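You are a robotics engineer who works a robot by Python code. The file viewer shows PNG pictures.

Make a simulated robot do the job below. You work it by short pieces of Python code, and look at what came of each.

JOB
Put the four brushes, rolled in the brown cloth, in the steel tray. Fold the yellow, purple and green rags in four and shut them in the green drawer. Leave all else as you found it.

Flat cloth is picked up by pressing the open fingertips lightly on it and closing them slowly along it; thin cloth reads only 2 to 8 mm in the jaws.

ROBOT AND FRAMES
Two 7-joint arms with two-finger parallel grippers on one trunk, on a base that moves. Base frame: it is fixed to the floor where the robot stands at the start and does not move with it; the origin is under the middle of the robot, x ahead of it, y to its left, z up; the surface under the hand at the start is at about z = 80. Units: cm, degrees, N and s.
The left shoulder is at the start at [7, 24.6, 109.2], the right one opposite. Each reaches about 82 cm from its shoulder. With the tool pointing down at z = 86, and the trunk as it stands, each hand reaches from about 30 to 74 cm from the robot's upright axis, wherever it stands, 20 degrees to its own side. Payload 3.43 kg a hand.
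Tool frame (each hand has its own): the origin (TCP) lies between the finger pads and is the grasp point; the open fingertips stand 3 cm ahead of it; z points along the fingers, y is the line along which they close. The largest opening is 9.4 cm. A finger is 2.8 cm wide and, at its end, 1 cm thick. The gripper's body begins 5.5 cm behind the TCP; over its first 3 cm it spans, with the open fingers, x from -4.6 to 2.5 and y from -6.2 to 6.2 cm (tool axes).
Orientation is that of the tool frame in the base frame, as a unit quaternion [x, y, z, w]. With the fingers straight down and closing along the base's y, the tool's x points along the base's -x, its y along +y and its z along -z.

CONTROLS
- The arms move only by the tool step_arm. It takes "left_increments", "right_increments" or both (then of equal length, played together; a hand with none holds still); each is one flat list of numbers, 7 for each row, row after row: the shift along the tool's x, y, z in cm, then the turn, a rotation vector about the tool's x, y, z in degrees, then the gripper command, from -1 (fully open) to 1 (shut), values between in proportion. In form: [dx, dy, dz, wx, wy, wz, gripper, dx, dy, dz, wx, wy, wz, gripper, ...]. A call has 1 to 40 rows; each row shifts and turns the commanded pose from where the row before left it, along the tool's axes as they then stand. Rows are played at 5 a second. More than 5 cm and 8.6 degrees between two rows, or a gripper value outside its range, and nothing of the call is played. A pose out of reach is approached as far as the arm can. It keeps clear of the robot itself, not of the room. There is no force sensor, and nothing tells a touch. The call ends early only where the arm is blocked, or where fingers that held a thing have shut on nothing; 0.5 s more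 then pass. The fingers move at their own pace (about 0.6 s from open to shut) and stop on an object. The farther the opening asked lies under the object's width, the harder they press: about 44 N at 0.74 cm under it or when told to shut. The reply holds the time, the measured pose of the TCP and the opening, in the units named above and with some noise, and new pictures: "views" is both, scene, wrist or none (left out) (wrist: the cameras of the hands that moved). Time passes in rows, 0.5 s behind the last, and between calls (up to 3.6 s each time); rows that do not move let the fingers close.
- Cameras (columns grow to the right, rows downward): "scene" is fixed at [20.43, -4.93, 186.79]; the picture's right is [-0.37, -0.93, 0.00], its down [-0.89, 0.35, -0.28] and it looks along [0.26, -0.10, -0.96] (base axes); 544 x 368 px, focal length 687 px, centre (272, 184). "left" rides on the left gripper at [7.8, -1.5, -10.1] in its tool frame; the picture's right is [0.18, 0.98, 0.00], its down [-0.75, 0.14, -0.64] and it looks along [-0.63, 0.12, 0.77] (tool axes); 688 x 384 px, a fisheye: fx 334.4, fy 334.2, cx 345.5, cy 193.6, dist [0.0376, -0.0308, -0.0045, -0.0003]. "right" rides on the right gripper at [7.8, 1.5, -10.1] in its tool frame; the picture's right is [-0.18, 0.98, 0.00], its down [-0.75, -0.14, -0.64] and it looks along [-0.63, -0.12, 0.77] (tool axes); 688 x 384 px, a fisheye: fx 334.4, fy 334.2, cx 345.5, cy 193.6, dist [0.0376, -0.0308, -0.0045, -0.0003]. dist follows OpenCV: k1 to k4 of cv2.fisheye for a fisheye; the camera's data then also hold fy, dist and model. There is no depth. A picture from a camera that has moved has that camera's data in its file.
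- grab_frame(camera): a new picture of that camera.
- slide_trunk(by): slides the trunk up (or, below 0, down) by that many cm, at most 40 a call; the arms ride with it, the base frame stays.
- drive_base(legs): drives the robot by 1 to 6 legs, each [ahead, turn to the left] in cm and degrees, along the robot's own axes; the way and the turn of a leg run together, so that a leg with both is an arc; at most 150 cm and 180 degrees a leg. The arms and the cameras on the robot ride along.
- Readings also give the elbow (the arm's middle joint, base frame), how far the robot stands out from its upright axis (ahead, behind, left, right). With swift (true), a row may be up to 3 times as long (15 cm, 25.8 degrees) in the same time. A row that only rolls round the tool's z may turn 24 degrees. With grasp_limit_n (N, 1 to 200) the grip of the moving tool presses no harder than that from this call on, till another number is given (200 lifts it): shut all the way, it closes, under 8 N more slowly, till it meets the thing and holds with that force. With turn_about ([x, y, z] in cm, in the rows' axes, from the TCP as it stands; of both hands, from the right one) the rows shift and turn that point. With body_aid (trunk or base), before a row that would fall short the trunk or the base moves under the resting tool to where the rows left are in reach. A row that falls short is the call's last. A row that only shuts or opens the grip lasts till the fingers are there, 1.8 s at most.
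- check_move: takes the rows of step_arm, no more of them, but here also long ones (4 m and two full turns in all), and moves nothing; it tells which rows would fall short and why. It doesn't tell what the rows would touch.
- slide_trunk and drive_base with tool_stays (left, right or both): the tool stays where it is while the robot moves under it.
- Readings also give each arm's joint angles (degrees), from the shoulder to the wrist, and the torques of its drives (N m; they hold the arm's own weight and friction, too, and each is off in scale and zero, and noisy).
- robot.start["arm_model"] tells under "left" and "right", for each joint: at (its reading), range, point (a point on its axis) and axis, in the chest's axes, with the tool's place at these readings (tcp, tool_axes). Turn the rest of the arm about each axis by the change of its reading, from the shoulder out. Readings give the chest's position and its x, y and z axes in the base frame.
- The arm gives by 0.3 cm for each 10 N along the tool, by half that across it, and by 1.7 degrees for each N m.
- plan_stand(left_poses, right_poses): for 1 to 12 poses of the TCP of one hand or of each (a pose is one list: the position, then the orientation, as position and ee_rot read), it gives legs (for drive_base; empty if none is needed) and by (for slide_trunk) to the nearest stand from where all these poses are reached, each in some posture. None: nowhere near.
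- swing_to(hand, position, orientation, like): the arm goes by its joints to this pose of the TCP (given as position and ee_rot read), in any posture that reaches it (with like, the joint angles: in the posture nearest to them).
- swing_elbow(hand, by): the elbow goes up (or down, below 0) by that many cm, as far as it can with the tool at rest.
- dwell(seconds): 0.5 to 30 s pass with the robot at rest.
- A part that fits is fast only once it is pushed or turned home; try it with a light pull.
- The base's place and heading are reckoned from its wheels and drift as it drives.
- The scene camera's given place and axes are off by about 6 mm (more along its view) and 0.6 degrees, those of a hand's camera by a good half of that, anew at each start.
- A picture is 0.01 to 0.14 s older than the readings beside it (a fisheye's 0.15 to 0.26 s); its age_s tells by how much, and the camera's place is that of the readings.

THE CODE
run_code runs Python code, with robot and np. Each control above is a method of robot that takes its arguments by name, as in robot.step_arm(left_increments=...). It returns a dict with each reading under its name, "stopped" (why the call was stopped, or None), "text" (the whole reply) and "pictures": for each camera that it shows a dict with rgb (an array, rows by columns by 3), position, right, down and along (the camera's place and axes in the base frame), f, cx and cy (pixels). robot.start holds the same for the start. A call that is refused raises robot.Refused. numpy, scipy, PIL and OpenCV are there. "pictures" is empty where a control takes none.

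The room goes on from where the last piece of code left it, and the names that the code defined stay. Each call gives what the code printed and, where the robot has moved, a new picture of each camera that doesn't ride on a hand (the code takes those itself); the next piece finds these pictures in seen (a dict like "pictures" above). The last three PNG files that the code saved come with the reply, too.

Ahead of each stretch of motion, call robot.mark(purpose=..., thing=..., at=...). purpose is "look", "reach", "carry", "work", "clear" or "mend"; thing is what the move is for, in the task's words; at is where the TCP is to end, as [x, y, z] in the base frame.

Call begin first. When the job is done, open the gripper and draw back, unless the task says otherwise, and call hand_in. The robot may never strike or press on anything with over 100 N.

Request:
begin()

```text
The code runs in /workdir/runs/start0.
clock: 0.0
left_position: [35.78, 3.98, 97.19]
left_ee_rot: [-0.001, 1.0, 0.0, -0.001]
left_width: 9.4
left_joint angles: [132.8, 26.2, 64.8, 122.0, 98.4, 81.7, -122.2]
left_joint torques: [9.89, 2.49, 6.58, -2.29, -0.15, -0.03, -0.05]
left_elbow: [27.8, 35.0, 126.8]
right_position: [39.91, -29.88, 94.08]
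right_ee_rot: [0.001, 1.0, 0.001, -0.001]
right_width: 9.4
right_joint angles: [152.8, 71.6, 30.2, 127.8, -46.3, -97.5, 75.4]
right_joint torques: [8.22, -7.52, 5.6, -1.16, -0.01, -0.2, -0.03]
right_elbow: [14.1, -51.6, 117.5]
trunk travel left (down, up): [-67.2, 16.8]
robot x, y, heading: [-0.06, 0.16, -0.0]
stands out: [45.0, 27.0, 42.0, 59.0]
chest position: [0.54, -0.01, 109.32]
chest axes: [[1.0, 0.0004, -0.0049], [-0.0004, 1.0, 0.0001], [0.0049, -0.0001, 1.0]]
at 0 s; pictures: scene
```

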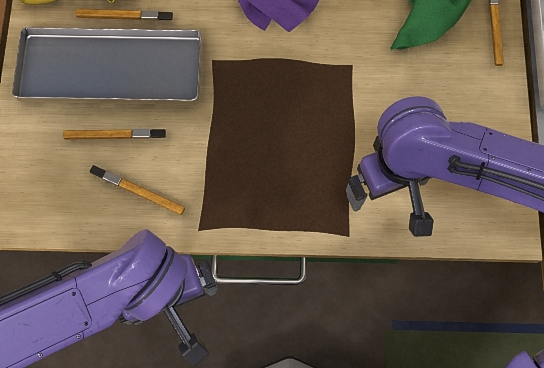

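```python
from PIL import Image
import cv2
print(robot.start.keys())
print(robot.start['text'])
print(robot.start['arm_model'])
P={}
for c in ['scene','left','right']:
    r=robot.grab_frame(camera=c)
    p=r['pictures'][c]; P[c]=p
    print(c,{k:v for k,v in p.items() if k!='rgb'})
    im=Image.fromarray(p['rgb']); im=im.resize((im.width*2,im.height*2),Image.LANCZOS); im.save(f'{c}.png')
```

```text
dict_keys(['stopped', 'text', 'clock', 'left_position', 'left_ee_rot', 'left_width', 'left_joint angles', 'left_joint torques', 'left_elbow', 'right_position', 'right_ee_rot', 'right_width', 'right_joint angles', 'right_joint torques', 'right_elbow', 'trunk travel left (down, up)', 'robot x, y, heading', 'stands out', 'chest position', 'chest axes', 'pictures', 'arm_model'])
clock: 0.0
left_position: [35.78, 3.98, 97.19]
left_ee_rot: [-0.001, 1.0, 0.0, -0.001]
left_width: 9.4
left_joint angles: [132.8, 26.2, 64.8, 122.0, 98.4, 81.7, -122.2]
left_joint torques: [9.89, 2.49, 6.58, -2.29, -0.15, -0.03, -0.05]
left_elbow: [27.8, 35.0, 126.8]
right_position: [39.91, -29.88, 94.08]
right_ee_rot: [0.001, 1.0, 0.001, -0.001]
right_width: 9.4
right_joint angles: [152.8, 71.6, 30.2, 127.8, -46.3, -97.5, 75.4]
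right_joint torques: [8.22, -7.52, 5.6, -1.16, -0.01, -0.2, -0.03]
right_elbow: [14.1, -51.6, 117.5]
trunk travel left (down, up): [-67.2, 16.8]
robot x, y, heading: [-0.06, 0.16, -0.0]
stands out: [45.0, 27.0, 42.0, 59.0]
chest position: [0.54, -0.01, 109.32]
chest axes: [[1.0, 0.0004, -0.0049], [-0.0004, 1.0, 0.0001], [0.0049, -0.0001, 1.0]]
{'left': {'at': [132.82, 26.16, 64.8, 121.95, 98.44, 81.71, -122.2], 'range': [[-66.0, 170.0], [-23.0, 147.0], [-147.0, 147.0], [2.0, 144.0], [-164.0, 164.0], [-164.0, 164.0], [-172.0, 172.0]], 'point': [[6.47, 17.72, -0.05], [6.47, 24.64, -0.05], [12.16, 28.47, 5.28], [27.17, 35.0, 17.59], [31.31, 24.96, 15.26], [34.66, 3.98, 7.14], [34.71, 3.98, 1.64]], 'axis': [[0.0, -1.0, 0.0001], [-0.6833, 0.0001, 0.7301], [-0.6553, -0.441, -0.6132], [0.4811, 0.3821, -0.789], [-0.1473, 0.9224, 0.357], [0.7277, 0.4624, 0.5066], [-0.0088, 0.0, 1.0]], 'slides': [False, False, False, False, False, False, False], 'tcp': [34.83, 3.98, -11.86], 'tool_axes': [[-1.0, -0.0012, -0.0088], [-0.0012, 1.0, 0.0], [0.0088, 0.0, -1.0]]}, 'right': {'at': [152.77, 71.56, 30.23, 127.76, -46.29, -97.54, 75.44], 'range': [[-66.0, 170.0], [-23.0, 147.0], [-147.0, 147.0], [2.0, 144.0], [-164.0, 164.0], [-164.0, 164.0], [-172.0, 172.0]], 'point': [[6.47, -17.69, -0.04], [6.47, -24.62, -0.04], [7.71, -32.85, 2.41], [13.55, -51.61, 8.23], [23.08, -45.98, 7.39], [38.82, -29.9, 4.08], [38.87, -29.9, -1.42]], 'axis': [[0.0, -1.0, 0.0001], [0.8914, -0.0001, -0.4532], [0.1434, -0.9486, 0.2821], [-0.0774, 0.2734, 0.9588], [0.6922, 0.7069, -0.1457], [0.8417, -0.2184, -0.4938], [0.0078, 0.001, -1.0]], 'slides': [False, False, False, False, False, False, False], 'tcp': [38.97, -29.88, -14.92], 'tool_axes': [[-1.0, 0.0016, -0.0078], [0.0015, 1.0, 0.001], [0.0078, 0.001, -1.0]]}}
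scene {'position': array([ 20.43,  -4.93, 186.79]), 'right': array([-0.3652, -0.9309,  0.    ]), 'down': array([-0.8933,  0.3505, -0.2812]), 'along': array([ 0.2618, -0.1027, -0.9596]), 'f': 686.7, 'cx': 272.0, 'cy': 184.0, 'age_s': 0.106}
left {'position': array([ 28.  ,   2.53, 107.22]), 'right': array([-1.882e-01,  9.821e-01,  9.000e-04]), 'down': array([0.7535, 0.1438, 0.6415]), 'along': array([ 0.6299,  0.1214, -0.7671]), 'f': 334.4, 'cx': 345.5, 'cy': 193.6, 'fy': 334.2, 'dist': array([ 0.0376, -0.0308, -0.0045, -0.0003]), 'model': 'fisheye', 'age_s': 0.202}
right {'position': array([ 32.26, -28.51, 104.24]), 'right': array([0.183 , 0.9831, 0.0014]), 'down': array([ 0.7551, -0.1414,  0.6403]), 'along': array([ 0.6296, -0.1161, -0.7682]), 'f': 334.4, 'cx': 345.5, 'cy': 193.6, 'fy': 334.2, 'dist': array([ 0.0376, -0.0308, -0.0045, -0.0003]), 'model': 'fisheye', 'age_s': 0.225}
at 0 s; pictures: scene.png, left.png, right.png
```

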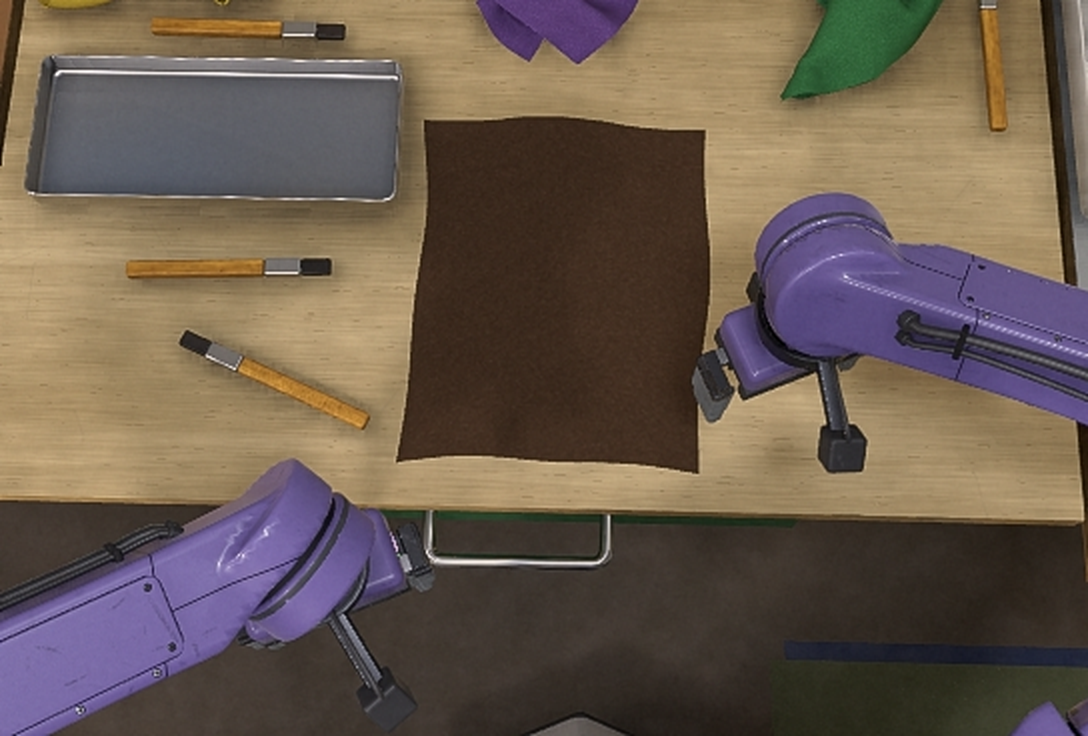

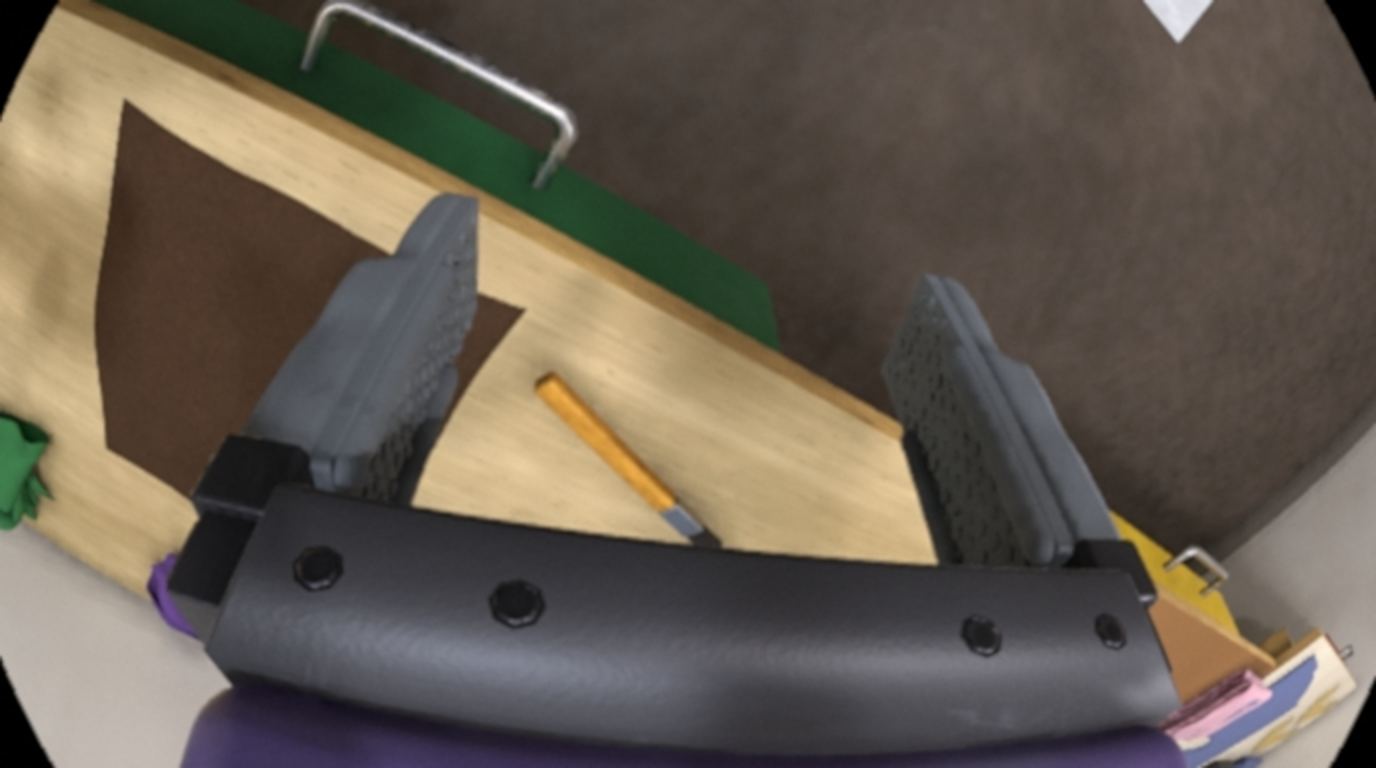

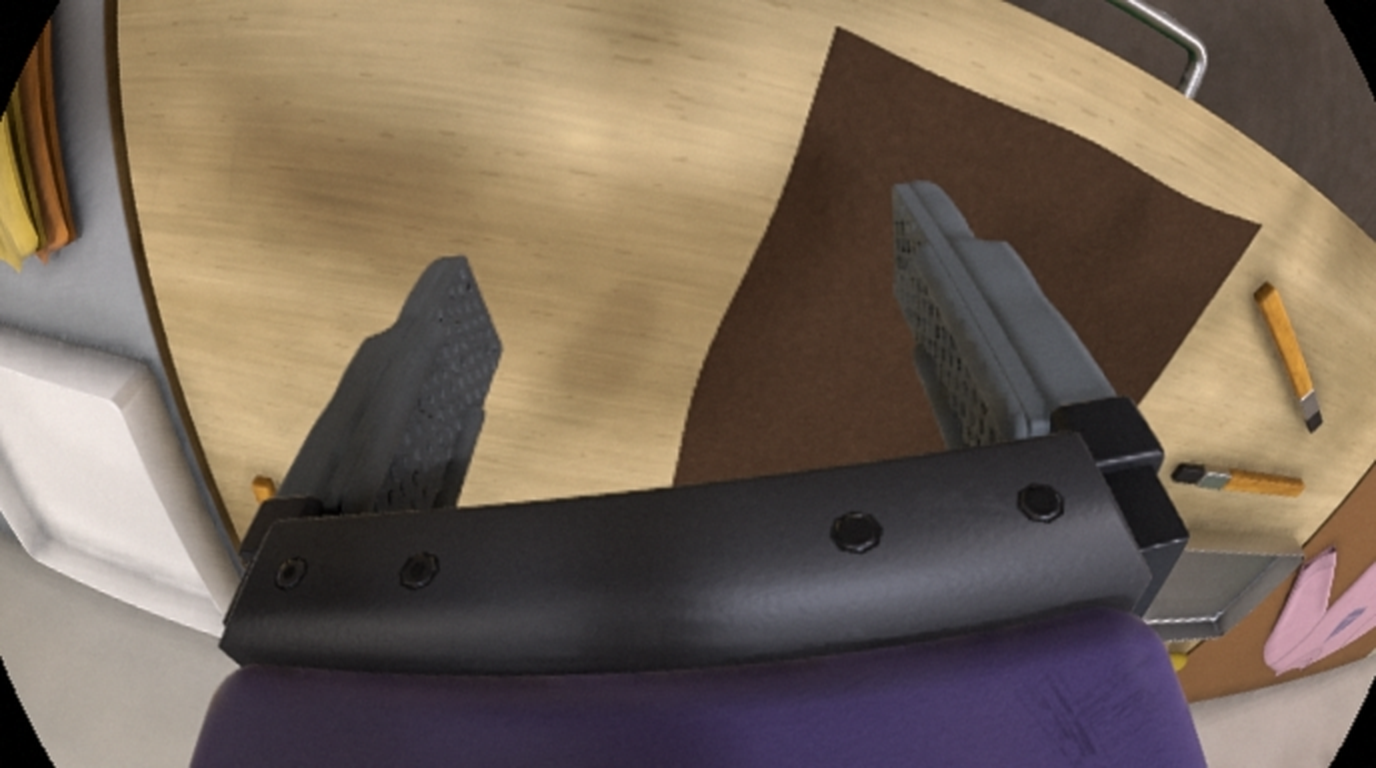

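```python
from scipy.spatial.transform import Rotation as Rot
from PIL import ImageDraw
def ray(p,u,v):
    if p.get('model')=='fisheye':
        K=np.array([[p['f'],0,p['cx']],[0,p['fy'],p['cy']],[0,0,1.]])
        x=(u-p['cx'])/p['f']; y=(v-p['cy'])/p['fy']; td=np.hypot(x,y); k=p['dist']
        t=td
        for _ in range(30):
            t=td/(1+k[0]*t**2+k[1]*t**4+k[2]*t**6+k[3]*t**8)
        s=np.sin(t)/max(td,1e-9); d=np.array([x*s,y*s,np.cos(t)])
    else:
        d=np.array([(u-p['cx'])/p['f'],(v-p['cy'])/p['f'],1.])
    w=d[0]*p['right']+d[1]*p['down']+d[2]*p['along']
    return np.array(p['position'],float),w/np.linalg.norm(w)
def bp(p,u,v,z=80.):
    o,d=ray(p,u,v); return o+d*(z-o[2])/d[2]
def proj(p,X):
    X=np.asarray(X,float); d=X-p['position']
    a=d@p['right']; b=d@p['down']; c=d@p['along']
    if p.get('model')=='fisheye':
        r=np.hypot(a,b); t=np.arctan2(r,c); k=p['dist']
        td=t*(1+k[0]*t**2+k[1]*t**4+k[2]*t**6+k[3]*t**8)
        td=np.where(t>1.35,10,td)
        return np.stack([p['cx']+p['f']*td*a/np.maximum(r,1e-9),p['cy']+p['fy']*td*b/np.maximum(r,1e-9)],-1)
    return np.stack([p['cx']+p['f']*a/c,p['cy']+p['f']*b/c],-1)
def tri(*obs):
    A=np.zeros((3,3)); b=np.zeros(3); rs=[]
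    for p,u,v in obs:
        o,d=ray(p,u,v); M=np.eye(3)-np.outer(d,d); A+=M; b+=M@o; rs.append((o,M))
    X=np.linalg.solve(A,b); return X,[round(float(np.linalg.norm(M@(X-o))),2) for o,M in rs]
np.set_printoptions(precision=2,suppress=True)
S,L,R=P['scene'],P['left'],P['right']
print('near right',tri((S,698/2,472/2),(L,125/2,99/2),(R,837/2,27/2)),tri((L,125/2,99/2),(R,837/2,27/2)))
print('near left',tri((S,398/2,461/2),(L,525/2,309/2),(R,1261/2,225/2)),tri((L,525/2,309/2),(R,1261/2,225/2)))
print('far right',tri((S,705/2,130/2),(L,107/2,447/2)))
print('brush end',tri((S,367/2,421/2),(L,545/2,380/2),(R,1264/2,288/2)))
print('handle L',tri((S,431/2,556/2),(L,570/2,125/2),(R,1200/2,52/2)))
print('handle R',tri((S,606/2,560/2),(L,332/2,8/2)))
for n,(u,v) in dict(e1=(0,499),e2=(1080,524),nl=(398,461),nr=(698,472),fl=(425,121),fr=(705,130)).items(): print(n,bp(S,u/2,v/2))
```

```text
near right (array([ 36.87, -24.33,  80.61]), [0.2, 0.06, 0.15]) (array([ 36.79, -24.23,  80.63]), [0.04, 0.04])
near left (array([46.66, -2.42, 80.35]), [0.36, 0.33, 0.07]) (array([46.85, -2.13, 80.15]), [0.0, 0.0])
far right (array([ 64.04, -36.6 ,  80.75]), [0.11, 0.11])
brush end (array([50.46, -1.17, 80.79]), [0.4, 0.4, 0.09])
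handle L (array([39.82, -2.03, 72.78]), [0.4, 0.34, 0.12])
handle R (array([ 34.35, -15.93,  71.92]), [0.07, 0.07])
e1 [55.21 27.49 80.  ]
e2 [ 22.35 -50.83  80.  ]
nl [46.63 -2.75 80.  ]
nr [ 37.11 -24.59  80.  ]
fl [ 73.78 -14.92  80.  ]
fr [ 64.25 -36.89  80.  ]
at 0 s; pictures: none, as the robot has not moved
```

```python
TH=np.radians(-22.76); Uv=np.array([np.cos(TH),np.sin(TH),0]); Vv=np.array([-np.sin(TH),np.cos(TH),0]); Zv=np.array([0,0,1.])
TM=np.stack([Uv,Vv,Zv],1)
def T2B(t): return np.asarray(t,float)@TM.T
def B2T(b): return np.asarray(b,float)@TM
ZT=80.3
def ortho(p,u0,u1,v0,v1,z=None,s=12,name=None,grid=5,gain=1.,marks=None):
    z=ZT if z is None else z
    us=u1-(np.arange(int((u1-u0)*s))+.5)/s; vs=v1-(np.arange(int((v1-v0)*s))+.5)/s
    UU,VV=np.meshgrid(us,vs,indexing='ij')
    X=T2B(np.stack([UU,VV,np.full_like(UU,z)],-1)); px=proj(p,X).astype(np.float32)
    im=cv2.remap(p['rgb'],px[...,0],px[...,1],cv2.INTER_CUBIC)
    if gain!=1: im=(255*(im/255.)**(1/gain)).astype(np.uint8)
    I=Image.fromarray(im); d=ImageDraw.Draw(I,'RGBA')
    if grid:
        for u in np.arange(np.ceil(u0/grid)*grid,u1,grid):
            y=(u1-u)*s; d.line([(0,y),(I.width,y)],fill=(0,255,255,60)); d.text((2,y),f'{u:.0f}',fill=(255,0,0,255))
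        for v in np.arange(np.ceil(v0/grid)*grid,v1,grid):
            x=(v1-v)*s; d.line([(x,0),(x,I.height)],fill=(0,255,255,60)); d.text((x+2,2),f'{v:.0f}',fill=(255,0,0,255))
    for m in (marks or []):
        x=(v1-m[1])*s; y=(u1-m[0])*s; d.ellipse([x-3,y-3,x+3,y+3],outline=(255,0,0,255))
    if name: I.save(name)
    return I
ortho(S,15,90,-45,55,name='o_s.png',s=13)
ortho(L,20,120,-60,90,name='o_l.png',s=8,grid=10)
ortho(R,20,120,-80,70,name='o_r.png',s=8,grid=10)
for z in (10,20,30,40): print(z,bp(S,290,357,z))
```

```text
10 [ 25.09 -11.59  10.  ]
20 [ 24.83 -11.21  20.  ]
30 [ 24.57 -10.83  30.  ]
40 [ 24.3  -10.46  40.  ]
at 0 s; pictures: o_s.png, o_l.png, o_r.png
```

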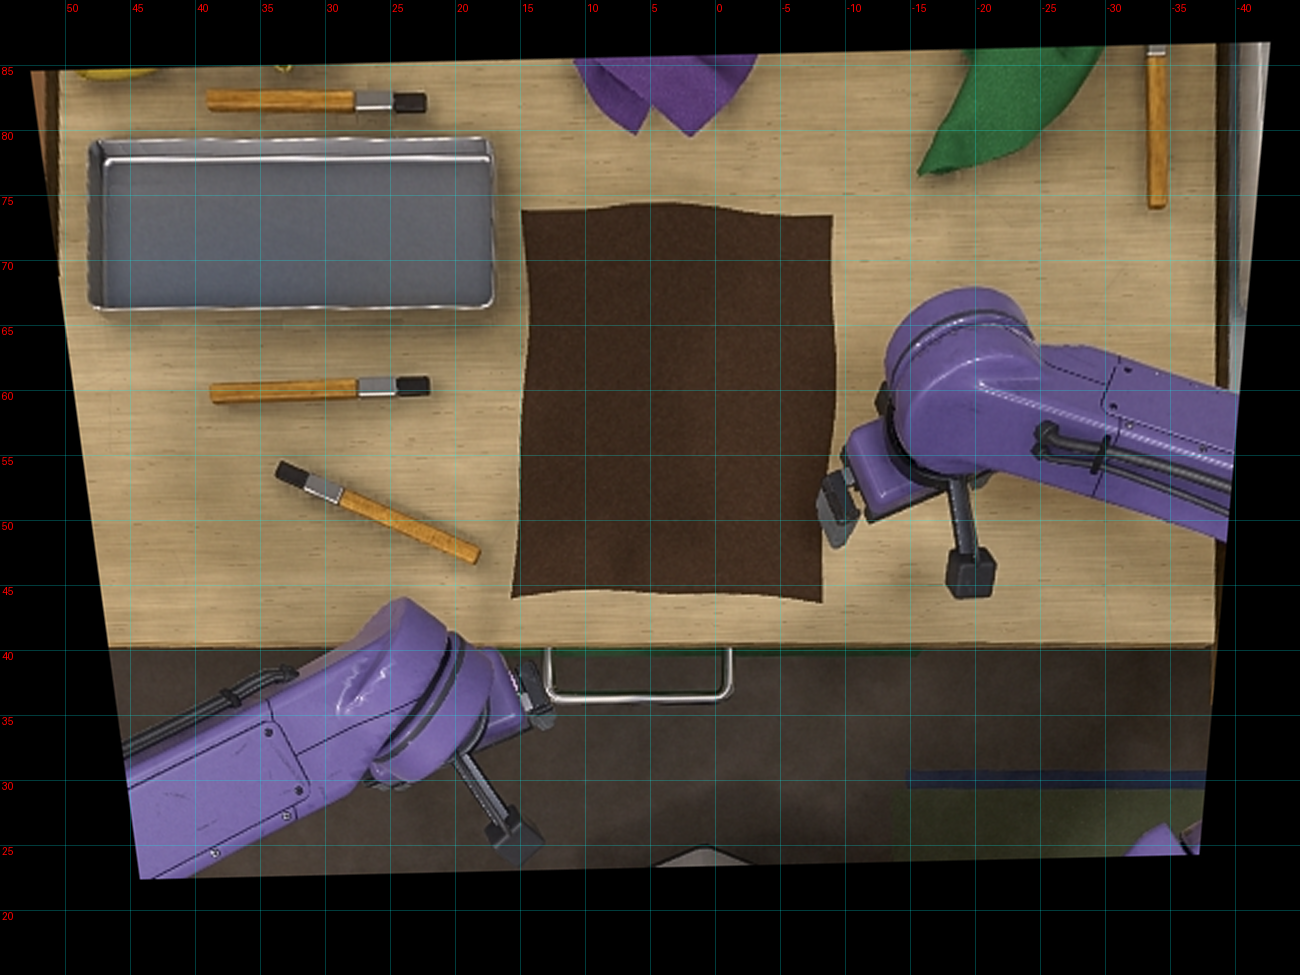

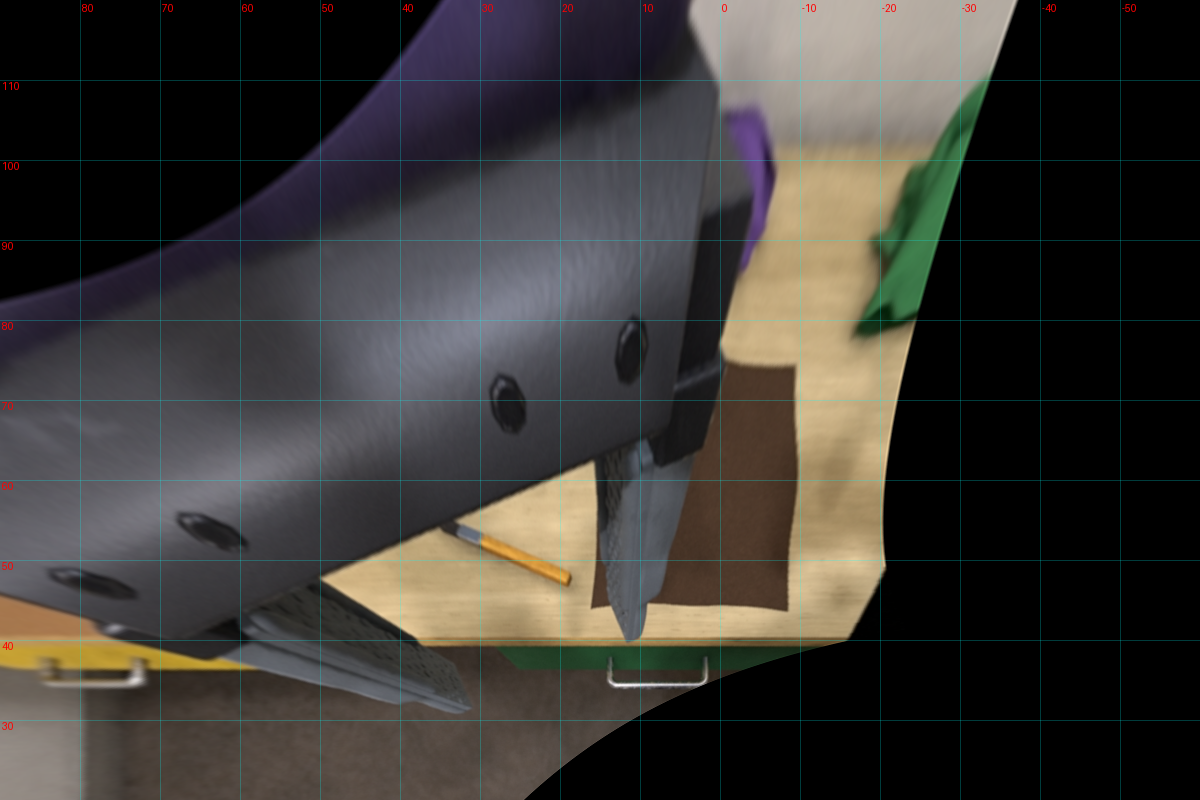

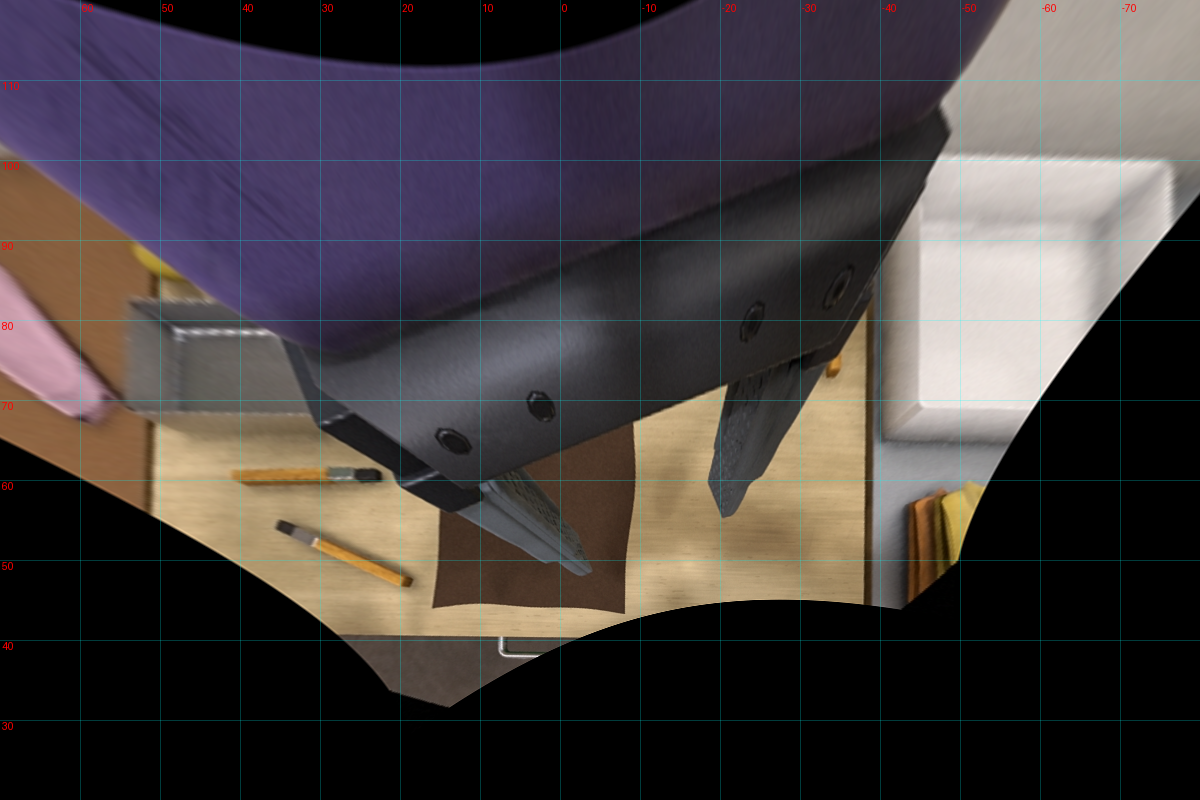

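```python
from scipy.optimize import least_squares
from scipy.spatial.transform import Slerp
from scipy.interpolate import PchipInterpolator
AM=robot.start['arm_model']
def fk(h,q,full=False):
    m=AM[h]; Rr=np.eye(3); t=np.zeros(3); pts=[]
    for i in range(7):
        p=np.array(m['point'][i]); a=np.array(m['axis'][i]); a=a/np.linalg.norm(a)
        pts.append(Rr@p+t)
        Ri=Rot.from_rotvec(a*np.radians(q[i]-m['at'][i])).as_matrix()
        t=Rr@(p-Ri@p)+t; Rr=Rr@Ri
    P_=Rr@np.array(m['tcp'])+t; Rm=Rr@np.array(m['tool_axes']).T
    return (P_,Rm,pts) if full else (P_,Rm)
def RZ(a): return Rot.from_euler('z',a,degrees=True).as_matrix()
R0=np.diag([-1.,1,-1])
def ori(yaw=0,pitch=0,lean=0,leandir=0):
    # table-frame orientation; pitch>0: fingers point away from the camera side; lean: fingers lean toward azimuth leandir
    M=RZ(yaw)@Rot.from_euler('y',-pitch,degrees=True).as_matrix()@R0
    ax=np.array([np.sin(np.radians(leandir)),-np.cos(np.radians(leandir)),0])
    return Rot.from_rotvec(ax*np.radians(lean)).as_matrix()@M
def ik(h,p,Rm,q0):
    lo,hi=np.array(AM[h]['range']).T
    def f(q):
        P_,R_=fk(h,q)
        return np.r_[P_-p,20*Rot.from_matrix(R_@Rm.T).as_rotvec(),0.002*(q-q0)]
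    s=least_squares(f,np.clip(q0,lo+2.1,hi-2.1),bounds=(lo+2,hi-2),max_nfev=60)
    return s.x,np.linalg.norm(s.fun[:6])
def chest_local(pt,Rm,st):  # st=(U,V,yaw in table frame,chest z)
    C=RZ(st[2]); return C.T@(np.array(pt,float)-np.array([st[0],st[1],st[3]])-C@np.array([.6,0,0])),C.T@Rm
Q0={h:np.array(AM[h]['at']) for h in AM}
for st in [(14,0,0,109.3),(18,0,0,109.3)]:
  print(st)
  for h,pt,yaws in [('left',(50,24,83.5),[-113,67]),('left',(60,30,83.5),[-90,90]),('left',(82,30,83.5),[-90,90]),('left',(52,3,83.5),[-90,90]),('right',(80,-34,83.5),[0,180]),('right',(52,3,83.5),[-90,90]),('left',(45,12,83.5),[0,-90,90]),('right',(45,-6,83.5),[0,-90,90])]:
    for y in yaws:
        q,e=ik(h,*chest_local(pt,ori(y),st),Q0[h]); print(h,pt,y,q.round(0),round(e,2))
```

```text
(14, 0, 0, 109.3)
left (50, 24, 83.5) -113 [ 152.  -12.   -2.  135.   42.  -24. -137.] 0.0
left (50, 24, 83.5) 67 [128.  65.  37. 135.  66.  78. -72.] 0.0
left (60, 30, 83.5) -90 [ 139.   -9.  -14.  112.   39.  -38. -111.] 0.0
left (60, 30, 83.5) 90 [124.  59.  38. 112.  77.  76. -68.] 0.0
left (82, 30, 83.5) -90 [101.   3.  -8.  33.  31. -81. -74.] 0.01
left (82, 30, 83.5) 90 [  94.   19.   53.   33.   97.   89. -108.] 0.01
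left (52, 3, 83.5) -90 [ 135.    1.   40.  126.   90.   34. -170.] 4.68
left (52, 3, 83.5) 90 [113.  20.  58. 116.  82.  70. -22.] 0.0
right (80, -34, 83.5) 0 [ 98.  28.  51.  44. -33. -86.  33.] 0.0
right (80, -34, 83.5) 180 [ 98. -15. -57.  52.  89. -82. 170.] 1.27
right (52, 3, 83.5) -90 [138. -15.  39. 107. -18. -41. 163.] 0.0
right (52, 3, 83.5) 90 [106.  11.  65. 107. -58. -77.  22.] 0.0
left (45, 12, 83.5) 0 [ 123.   36.   46.  139.   75.   65. -106.] 0.0
left (45, 12, 83.5) -90 [ 145.    5.   30.  142.   90.   25. -170.] 2.66
left (45, 12, 83.5) 90 [113.  42.  55. 139.  66.  76. -20.] 0.0
right (45, -6, 83.5) 0 [120.  22.  53. 132. -65. -63. 115.] 0.0
right (45, -6, 83.5) -90 [153. -13.  35. 132. -11. -23. 149.] 0.0
right (45, -6, 83.5) 90 [111.  28.  60. 132. -68. -74.  29.] 0.0
(18, 0, 0, 109.3)
left (50, 24, 83.5) -113 [ 155.  -11.   -1.  142.   44.  -20. -141.] 0.32
left (50, 24, 83.5) 67 [130.  70.  33. 142.  61.  82. -70.] 0.32
left (60, 30, 83.5) -90 [ 144.   -9.  -13.  121.   41.  -33. -117.] 0.0
left (60, 30, 83.5) 90 [126.  68.  38. 121.  69.  80. -66.] 0.0
left (82, 30, 83.5) -90 [113.  -1. -12.  58.  32. -67. -83.] 0.01
left (82, 30, 83.5) 90 [103.  30.  48.  58.  97.  81. -96.] 0.0
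left (52, 3, 83.5) -90 [ 135.    3.   44.  130.   90.   38. -170.] 3.44
left (52, 3, 83.5) 90 [111.  21.  60. 123.  76.  72. -15.] 0.0
right (80, -34, 83.5) 0 [106.  37.  47.  64. -40. -80.  39.] 0.0
right (80, -34, 83.5) 180 [111. -11. -35.  64.  62. -71. 170.] 0.02
right (52, 3, 83.5) -90 [145. -18.  42. 114. -13. -35. 162.] 0.0
right (52, 3, 83.5) 90 [107.  11.  65. 114. -61. -76.  29.] 0.0
left (45, 12, 83.5) 0 [ 125.   31.   45.  142.   78.   62. -100.] 1.27
left (45, 12, 83.5) -90 [ 140.    6.   36.  142.   90.   34. -170.] 3.0
left (45, 12, 83.5) 90 [117.  37.  52. 142.  70.  73. -13.] 1.27
right (45, -6, 83.5) 0 [120.  21.  54. 138. -69. -63. 124.] 0.0
right (45, -6, 83.5) -90 [158. -16.  40. 138.  -5. -18. 146.] 0.0
right (45, -6, 83.5) 90 [112.  27.  60. 138. -70. -74.  37.] 0.0
at 0 s; pictures: none, as the robot has not moved
```

```python
ST={'r':robot.start}; CMD={}
def meas(h,r=None):
    r=r or ST['r']
    return B2T(r[h+'_position']), TM.T@Rot.from_quat(r[h+'_ee_rot']).as_matrix()
def desc(M):
    z=M[:,2]; x=M[:,0]
    return f"z={z.round(2)} yaw={np.degrees(np.arctan2(-M[0,1],M[1,1])):.1f}"
def show(r=None):
    r=r or ST['r']
    for h in('left','right'):
        p,M=meas(h,r); print(h,p,desc(M),'w',r[h+'_width'],'q',np.round(r[h+'_joint angles']),'tq',np.array(r[h+'_joint torques']),'elb',B2T(r[h+'_elbow']).round(0))
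    b=r['robot x, y, heading']; print('base',B2T([b[0],b[1],0])[:2],round(b[2]+22.76,2),'chest z',r['chest position'][2],'t',r['clock'],'stopped',r['stopped'])
def grab(c,name=None,k=2):
    p=robot.grab_frame(camera=c)['pictures'][c]
    if name:
        im=Image.fromarray(p['rgb']); im=im.resize((im.width*k,im.height*k),Image.LANCZOS)
        if c!='scene': im=im.rotate(180)
        im.save(name)
    return p
def mark(purpose,thing,at): robot.mark(purpose=purpose,thing=thing,at=[round(float(x),1) for x in T2B(at)])
mark('reach','brushes',(53.8,7.5,97.2))
r=robot.drive_base(legs=[[18,-22.8]]); ST['r']=r; print(r['text']); show()
S1=grab('scene'); L1=grab('left','l.png'); R1=grab('right','r.png')
ortho(S1,15,90,-45,55,name='o_s.png',s=13)
```

```text
clock: 2.2
left_position: [52.28, -13.65, 97.18]
left_ee_rot: [0.198, 0.98, 0.0, 0.0]
left_width: 9.4
left_joint angles: [132.4, 26.0, 64.5, 121.2, 98.5, 81.8, -123.0]
left_joint torques: [10.06, 1.93, 6.52, -2.57, -0.18, -0.07, 0.01]
left_elbow: [57.2, 17.8, 126.6]
right_position: [42.91, -46.48, 94.09]
right_ee_rot: [0.199, 0.98, 0.001, -0.001]
right_width: 9.4
right_joint angles: [151.9, 70.6, 30.5, 126.8, -46.1, -96.8, 74.7]
right_joint torques: [7.91, -7.6, 5.86, -1.7, 0.02, -0.13, -0.05]
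right_elbow: [11.2, -56.5, 117.8]
trunk travel left (down, up): [-67.2, 16.8]
robot x, y, heading: [17.98, -3.34, -22.7]
stands out: [45.0, 27.0, 42.0, 59.0]
chest position: [17.85, -3.48, 109.24]
chest axes: [[0.9217, -0.388, 0.0004], [0.388, 0.9217, -0.0002], [-0.0002, 0.0004, 1.0]]
left [53.49  7.64 97.18] z=[ 0.  0. -1.] yaw=-0.1 w 9.4 q [ 132.   26.   64.  121.   98.   82. -123.] tq [10.06  1.93  6.52 -2.57 -0.18 -0.07  0.01] elb [ 46.  39. 127.]
right [ 57.55 -26.26  94.09] z=[-0.  0. -1.] yaw=-0.2 w 9.4 q [152.  71.  30. 127. -46. -97.  75.] tq [ 7.91 -7.6   5.86 -1.7   0.02 -0.13 -0.05] elb [ 32. -48. 118.]
base [17.87  3.88] 0.06 chest z 109.24 t 2.2 stopped None
at 2 s; pictures: scene, l.png, r.png, o_s.png
```

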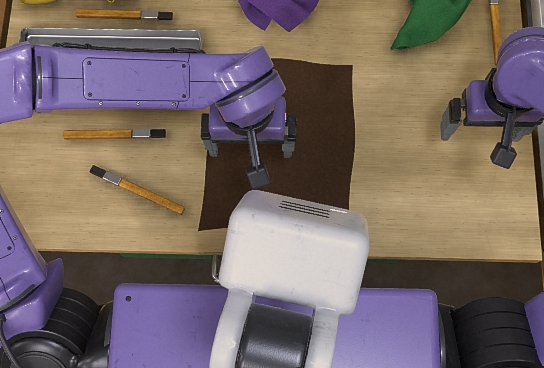

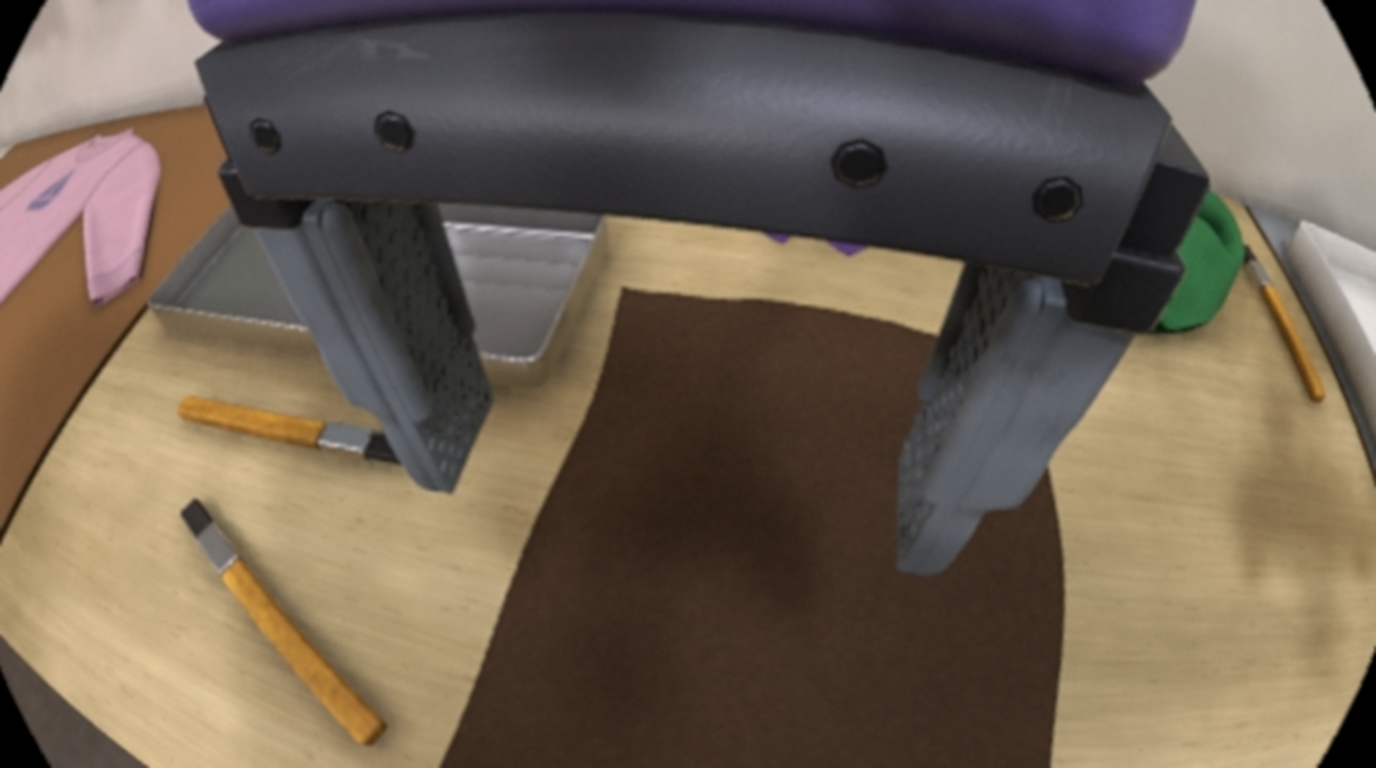

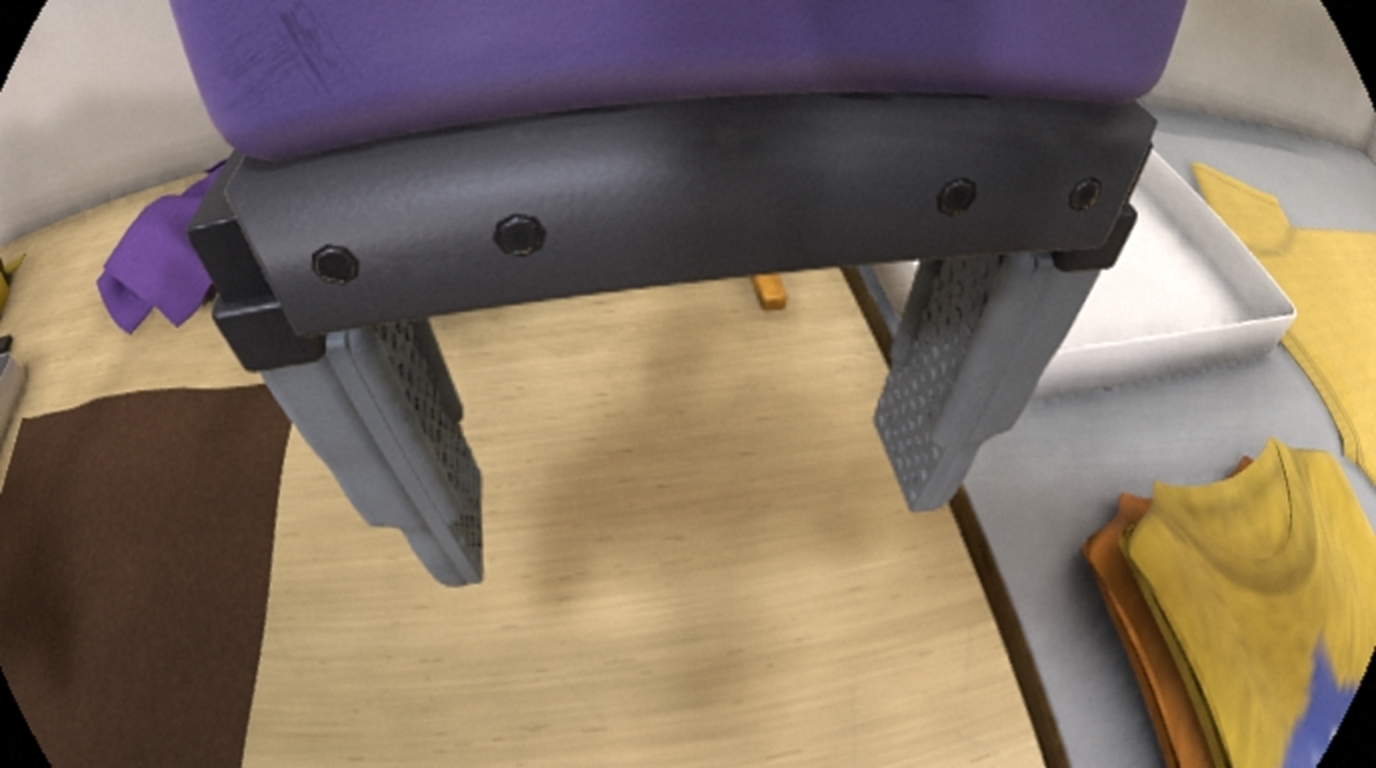

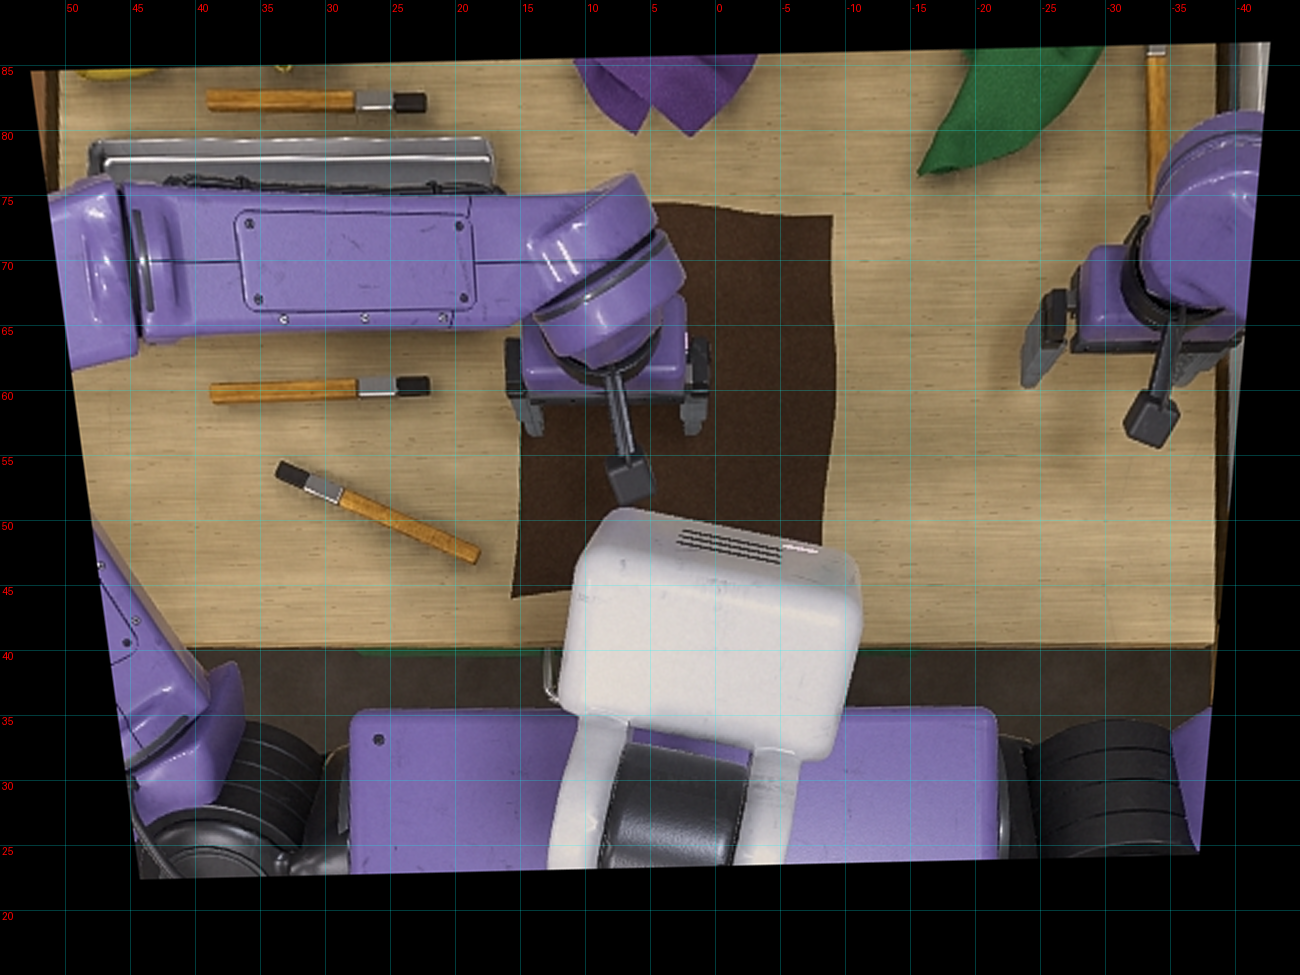

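```python
def r180(u,v,k=2): return (688*k-1-u+.5)/k-.5,(384*k-1-v+.5)/k-.5
def ob(p,u,v): return (p,*r180(u,v))
def so(p,u,v): return (p,(u+.5)/2-.5,(v+.5)/2-.5)
def triT(*o):
    X,e=tri(*o); return B2T(X),e
print('far left',triT(so(S,425,121),ob(L1,622,288),ob(R1,22,418)),triT(ob(L1,622,288),ob(R1,22,418)))
print('purple corner1',triT(so(S,531,61),ob(R1,131,334)),'c2',triT(so(S,578,64),ob(L1,850,255),ob(R1,179,327)))
print('b1 end',triT(so(S,367,421),ob(L1,376,733),so(L,545,380),so(R,1264,288)))
print('b4 end',triT(so(S,998,129),ob(L1,1319,398),ob(R1,773,304)))
print('tray near right',triT(so(S,395,200),ob(L1,538,360)),'near left',triT(so(S,27,191),ob(L1,150,303)))
print('tray far left',triT(so(S,47,56),so(R,1303,555)))
def crop(p,c,half,k,name,rot=False):
    u,v=proj(p,T2B(c)); im=Image.fromarray(p['rgb']).crop((int(u-half[0]),int(v-half[1]),int(u+half[0]),int(v+half[1]))); im=im.resize((im.width*k,im.height*k),Image.BICUBIC)
    if rot: im=im.rotate(180)
    im.save(name); return im
ortho(L1,42,85,10,52,z=81.3,name='o_l.png',s=24,grid=2)
ortho(S,42,87,10,52,z=81.3,name='o_s.png',s=24,grid=2)
crop(R1,(76,-33.7,81),(40,30),12,'c.png',True)
```

```text
far left (array([73.83, 14.95, 80.57]), [0.3, 0.3, 0.3]) (array([74.35, 15.4 , 80.23]), [0.12, 0.12])
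purple corner1 (array([79.57,  5.85, 80.59]), [0.1, 0.1]) c2 (array([79.62,  1.81, 80.34]), [0.19, 0.23, 0.13])
b1 end (array([46.98, 18.56, 80.82]), [0.49, 0.36, 0.24, 0.19])
b4 end (array([ 73.19, -33.68,  81.48]), [0.3, 0.26, 0.46])
tray near right (array([64.57, 16.57, 84.23]), [0.15, 0.15]) near left (array([65.23, 46.67, 83.23]), [0.03, 0.03])
tray far left (array([70.97, 46.45, 84.37]), [5.35, 5.35])
at 2 s; pictures: o_l.png, o_s.png, c.png
```

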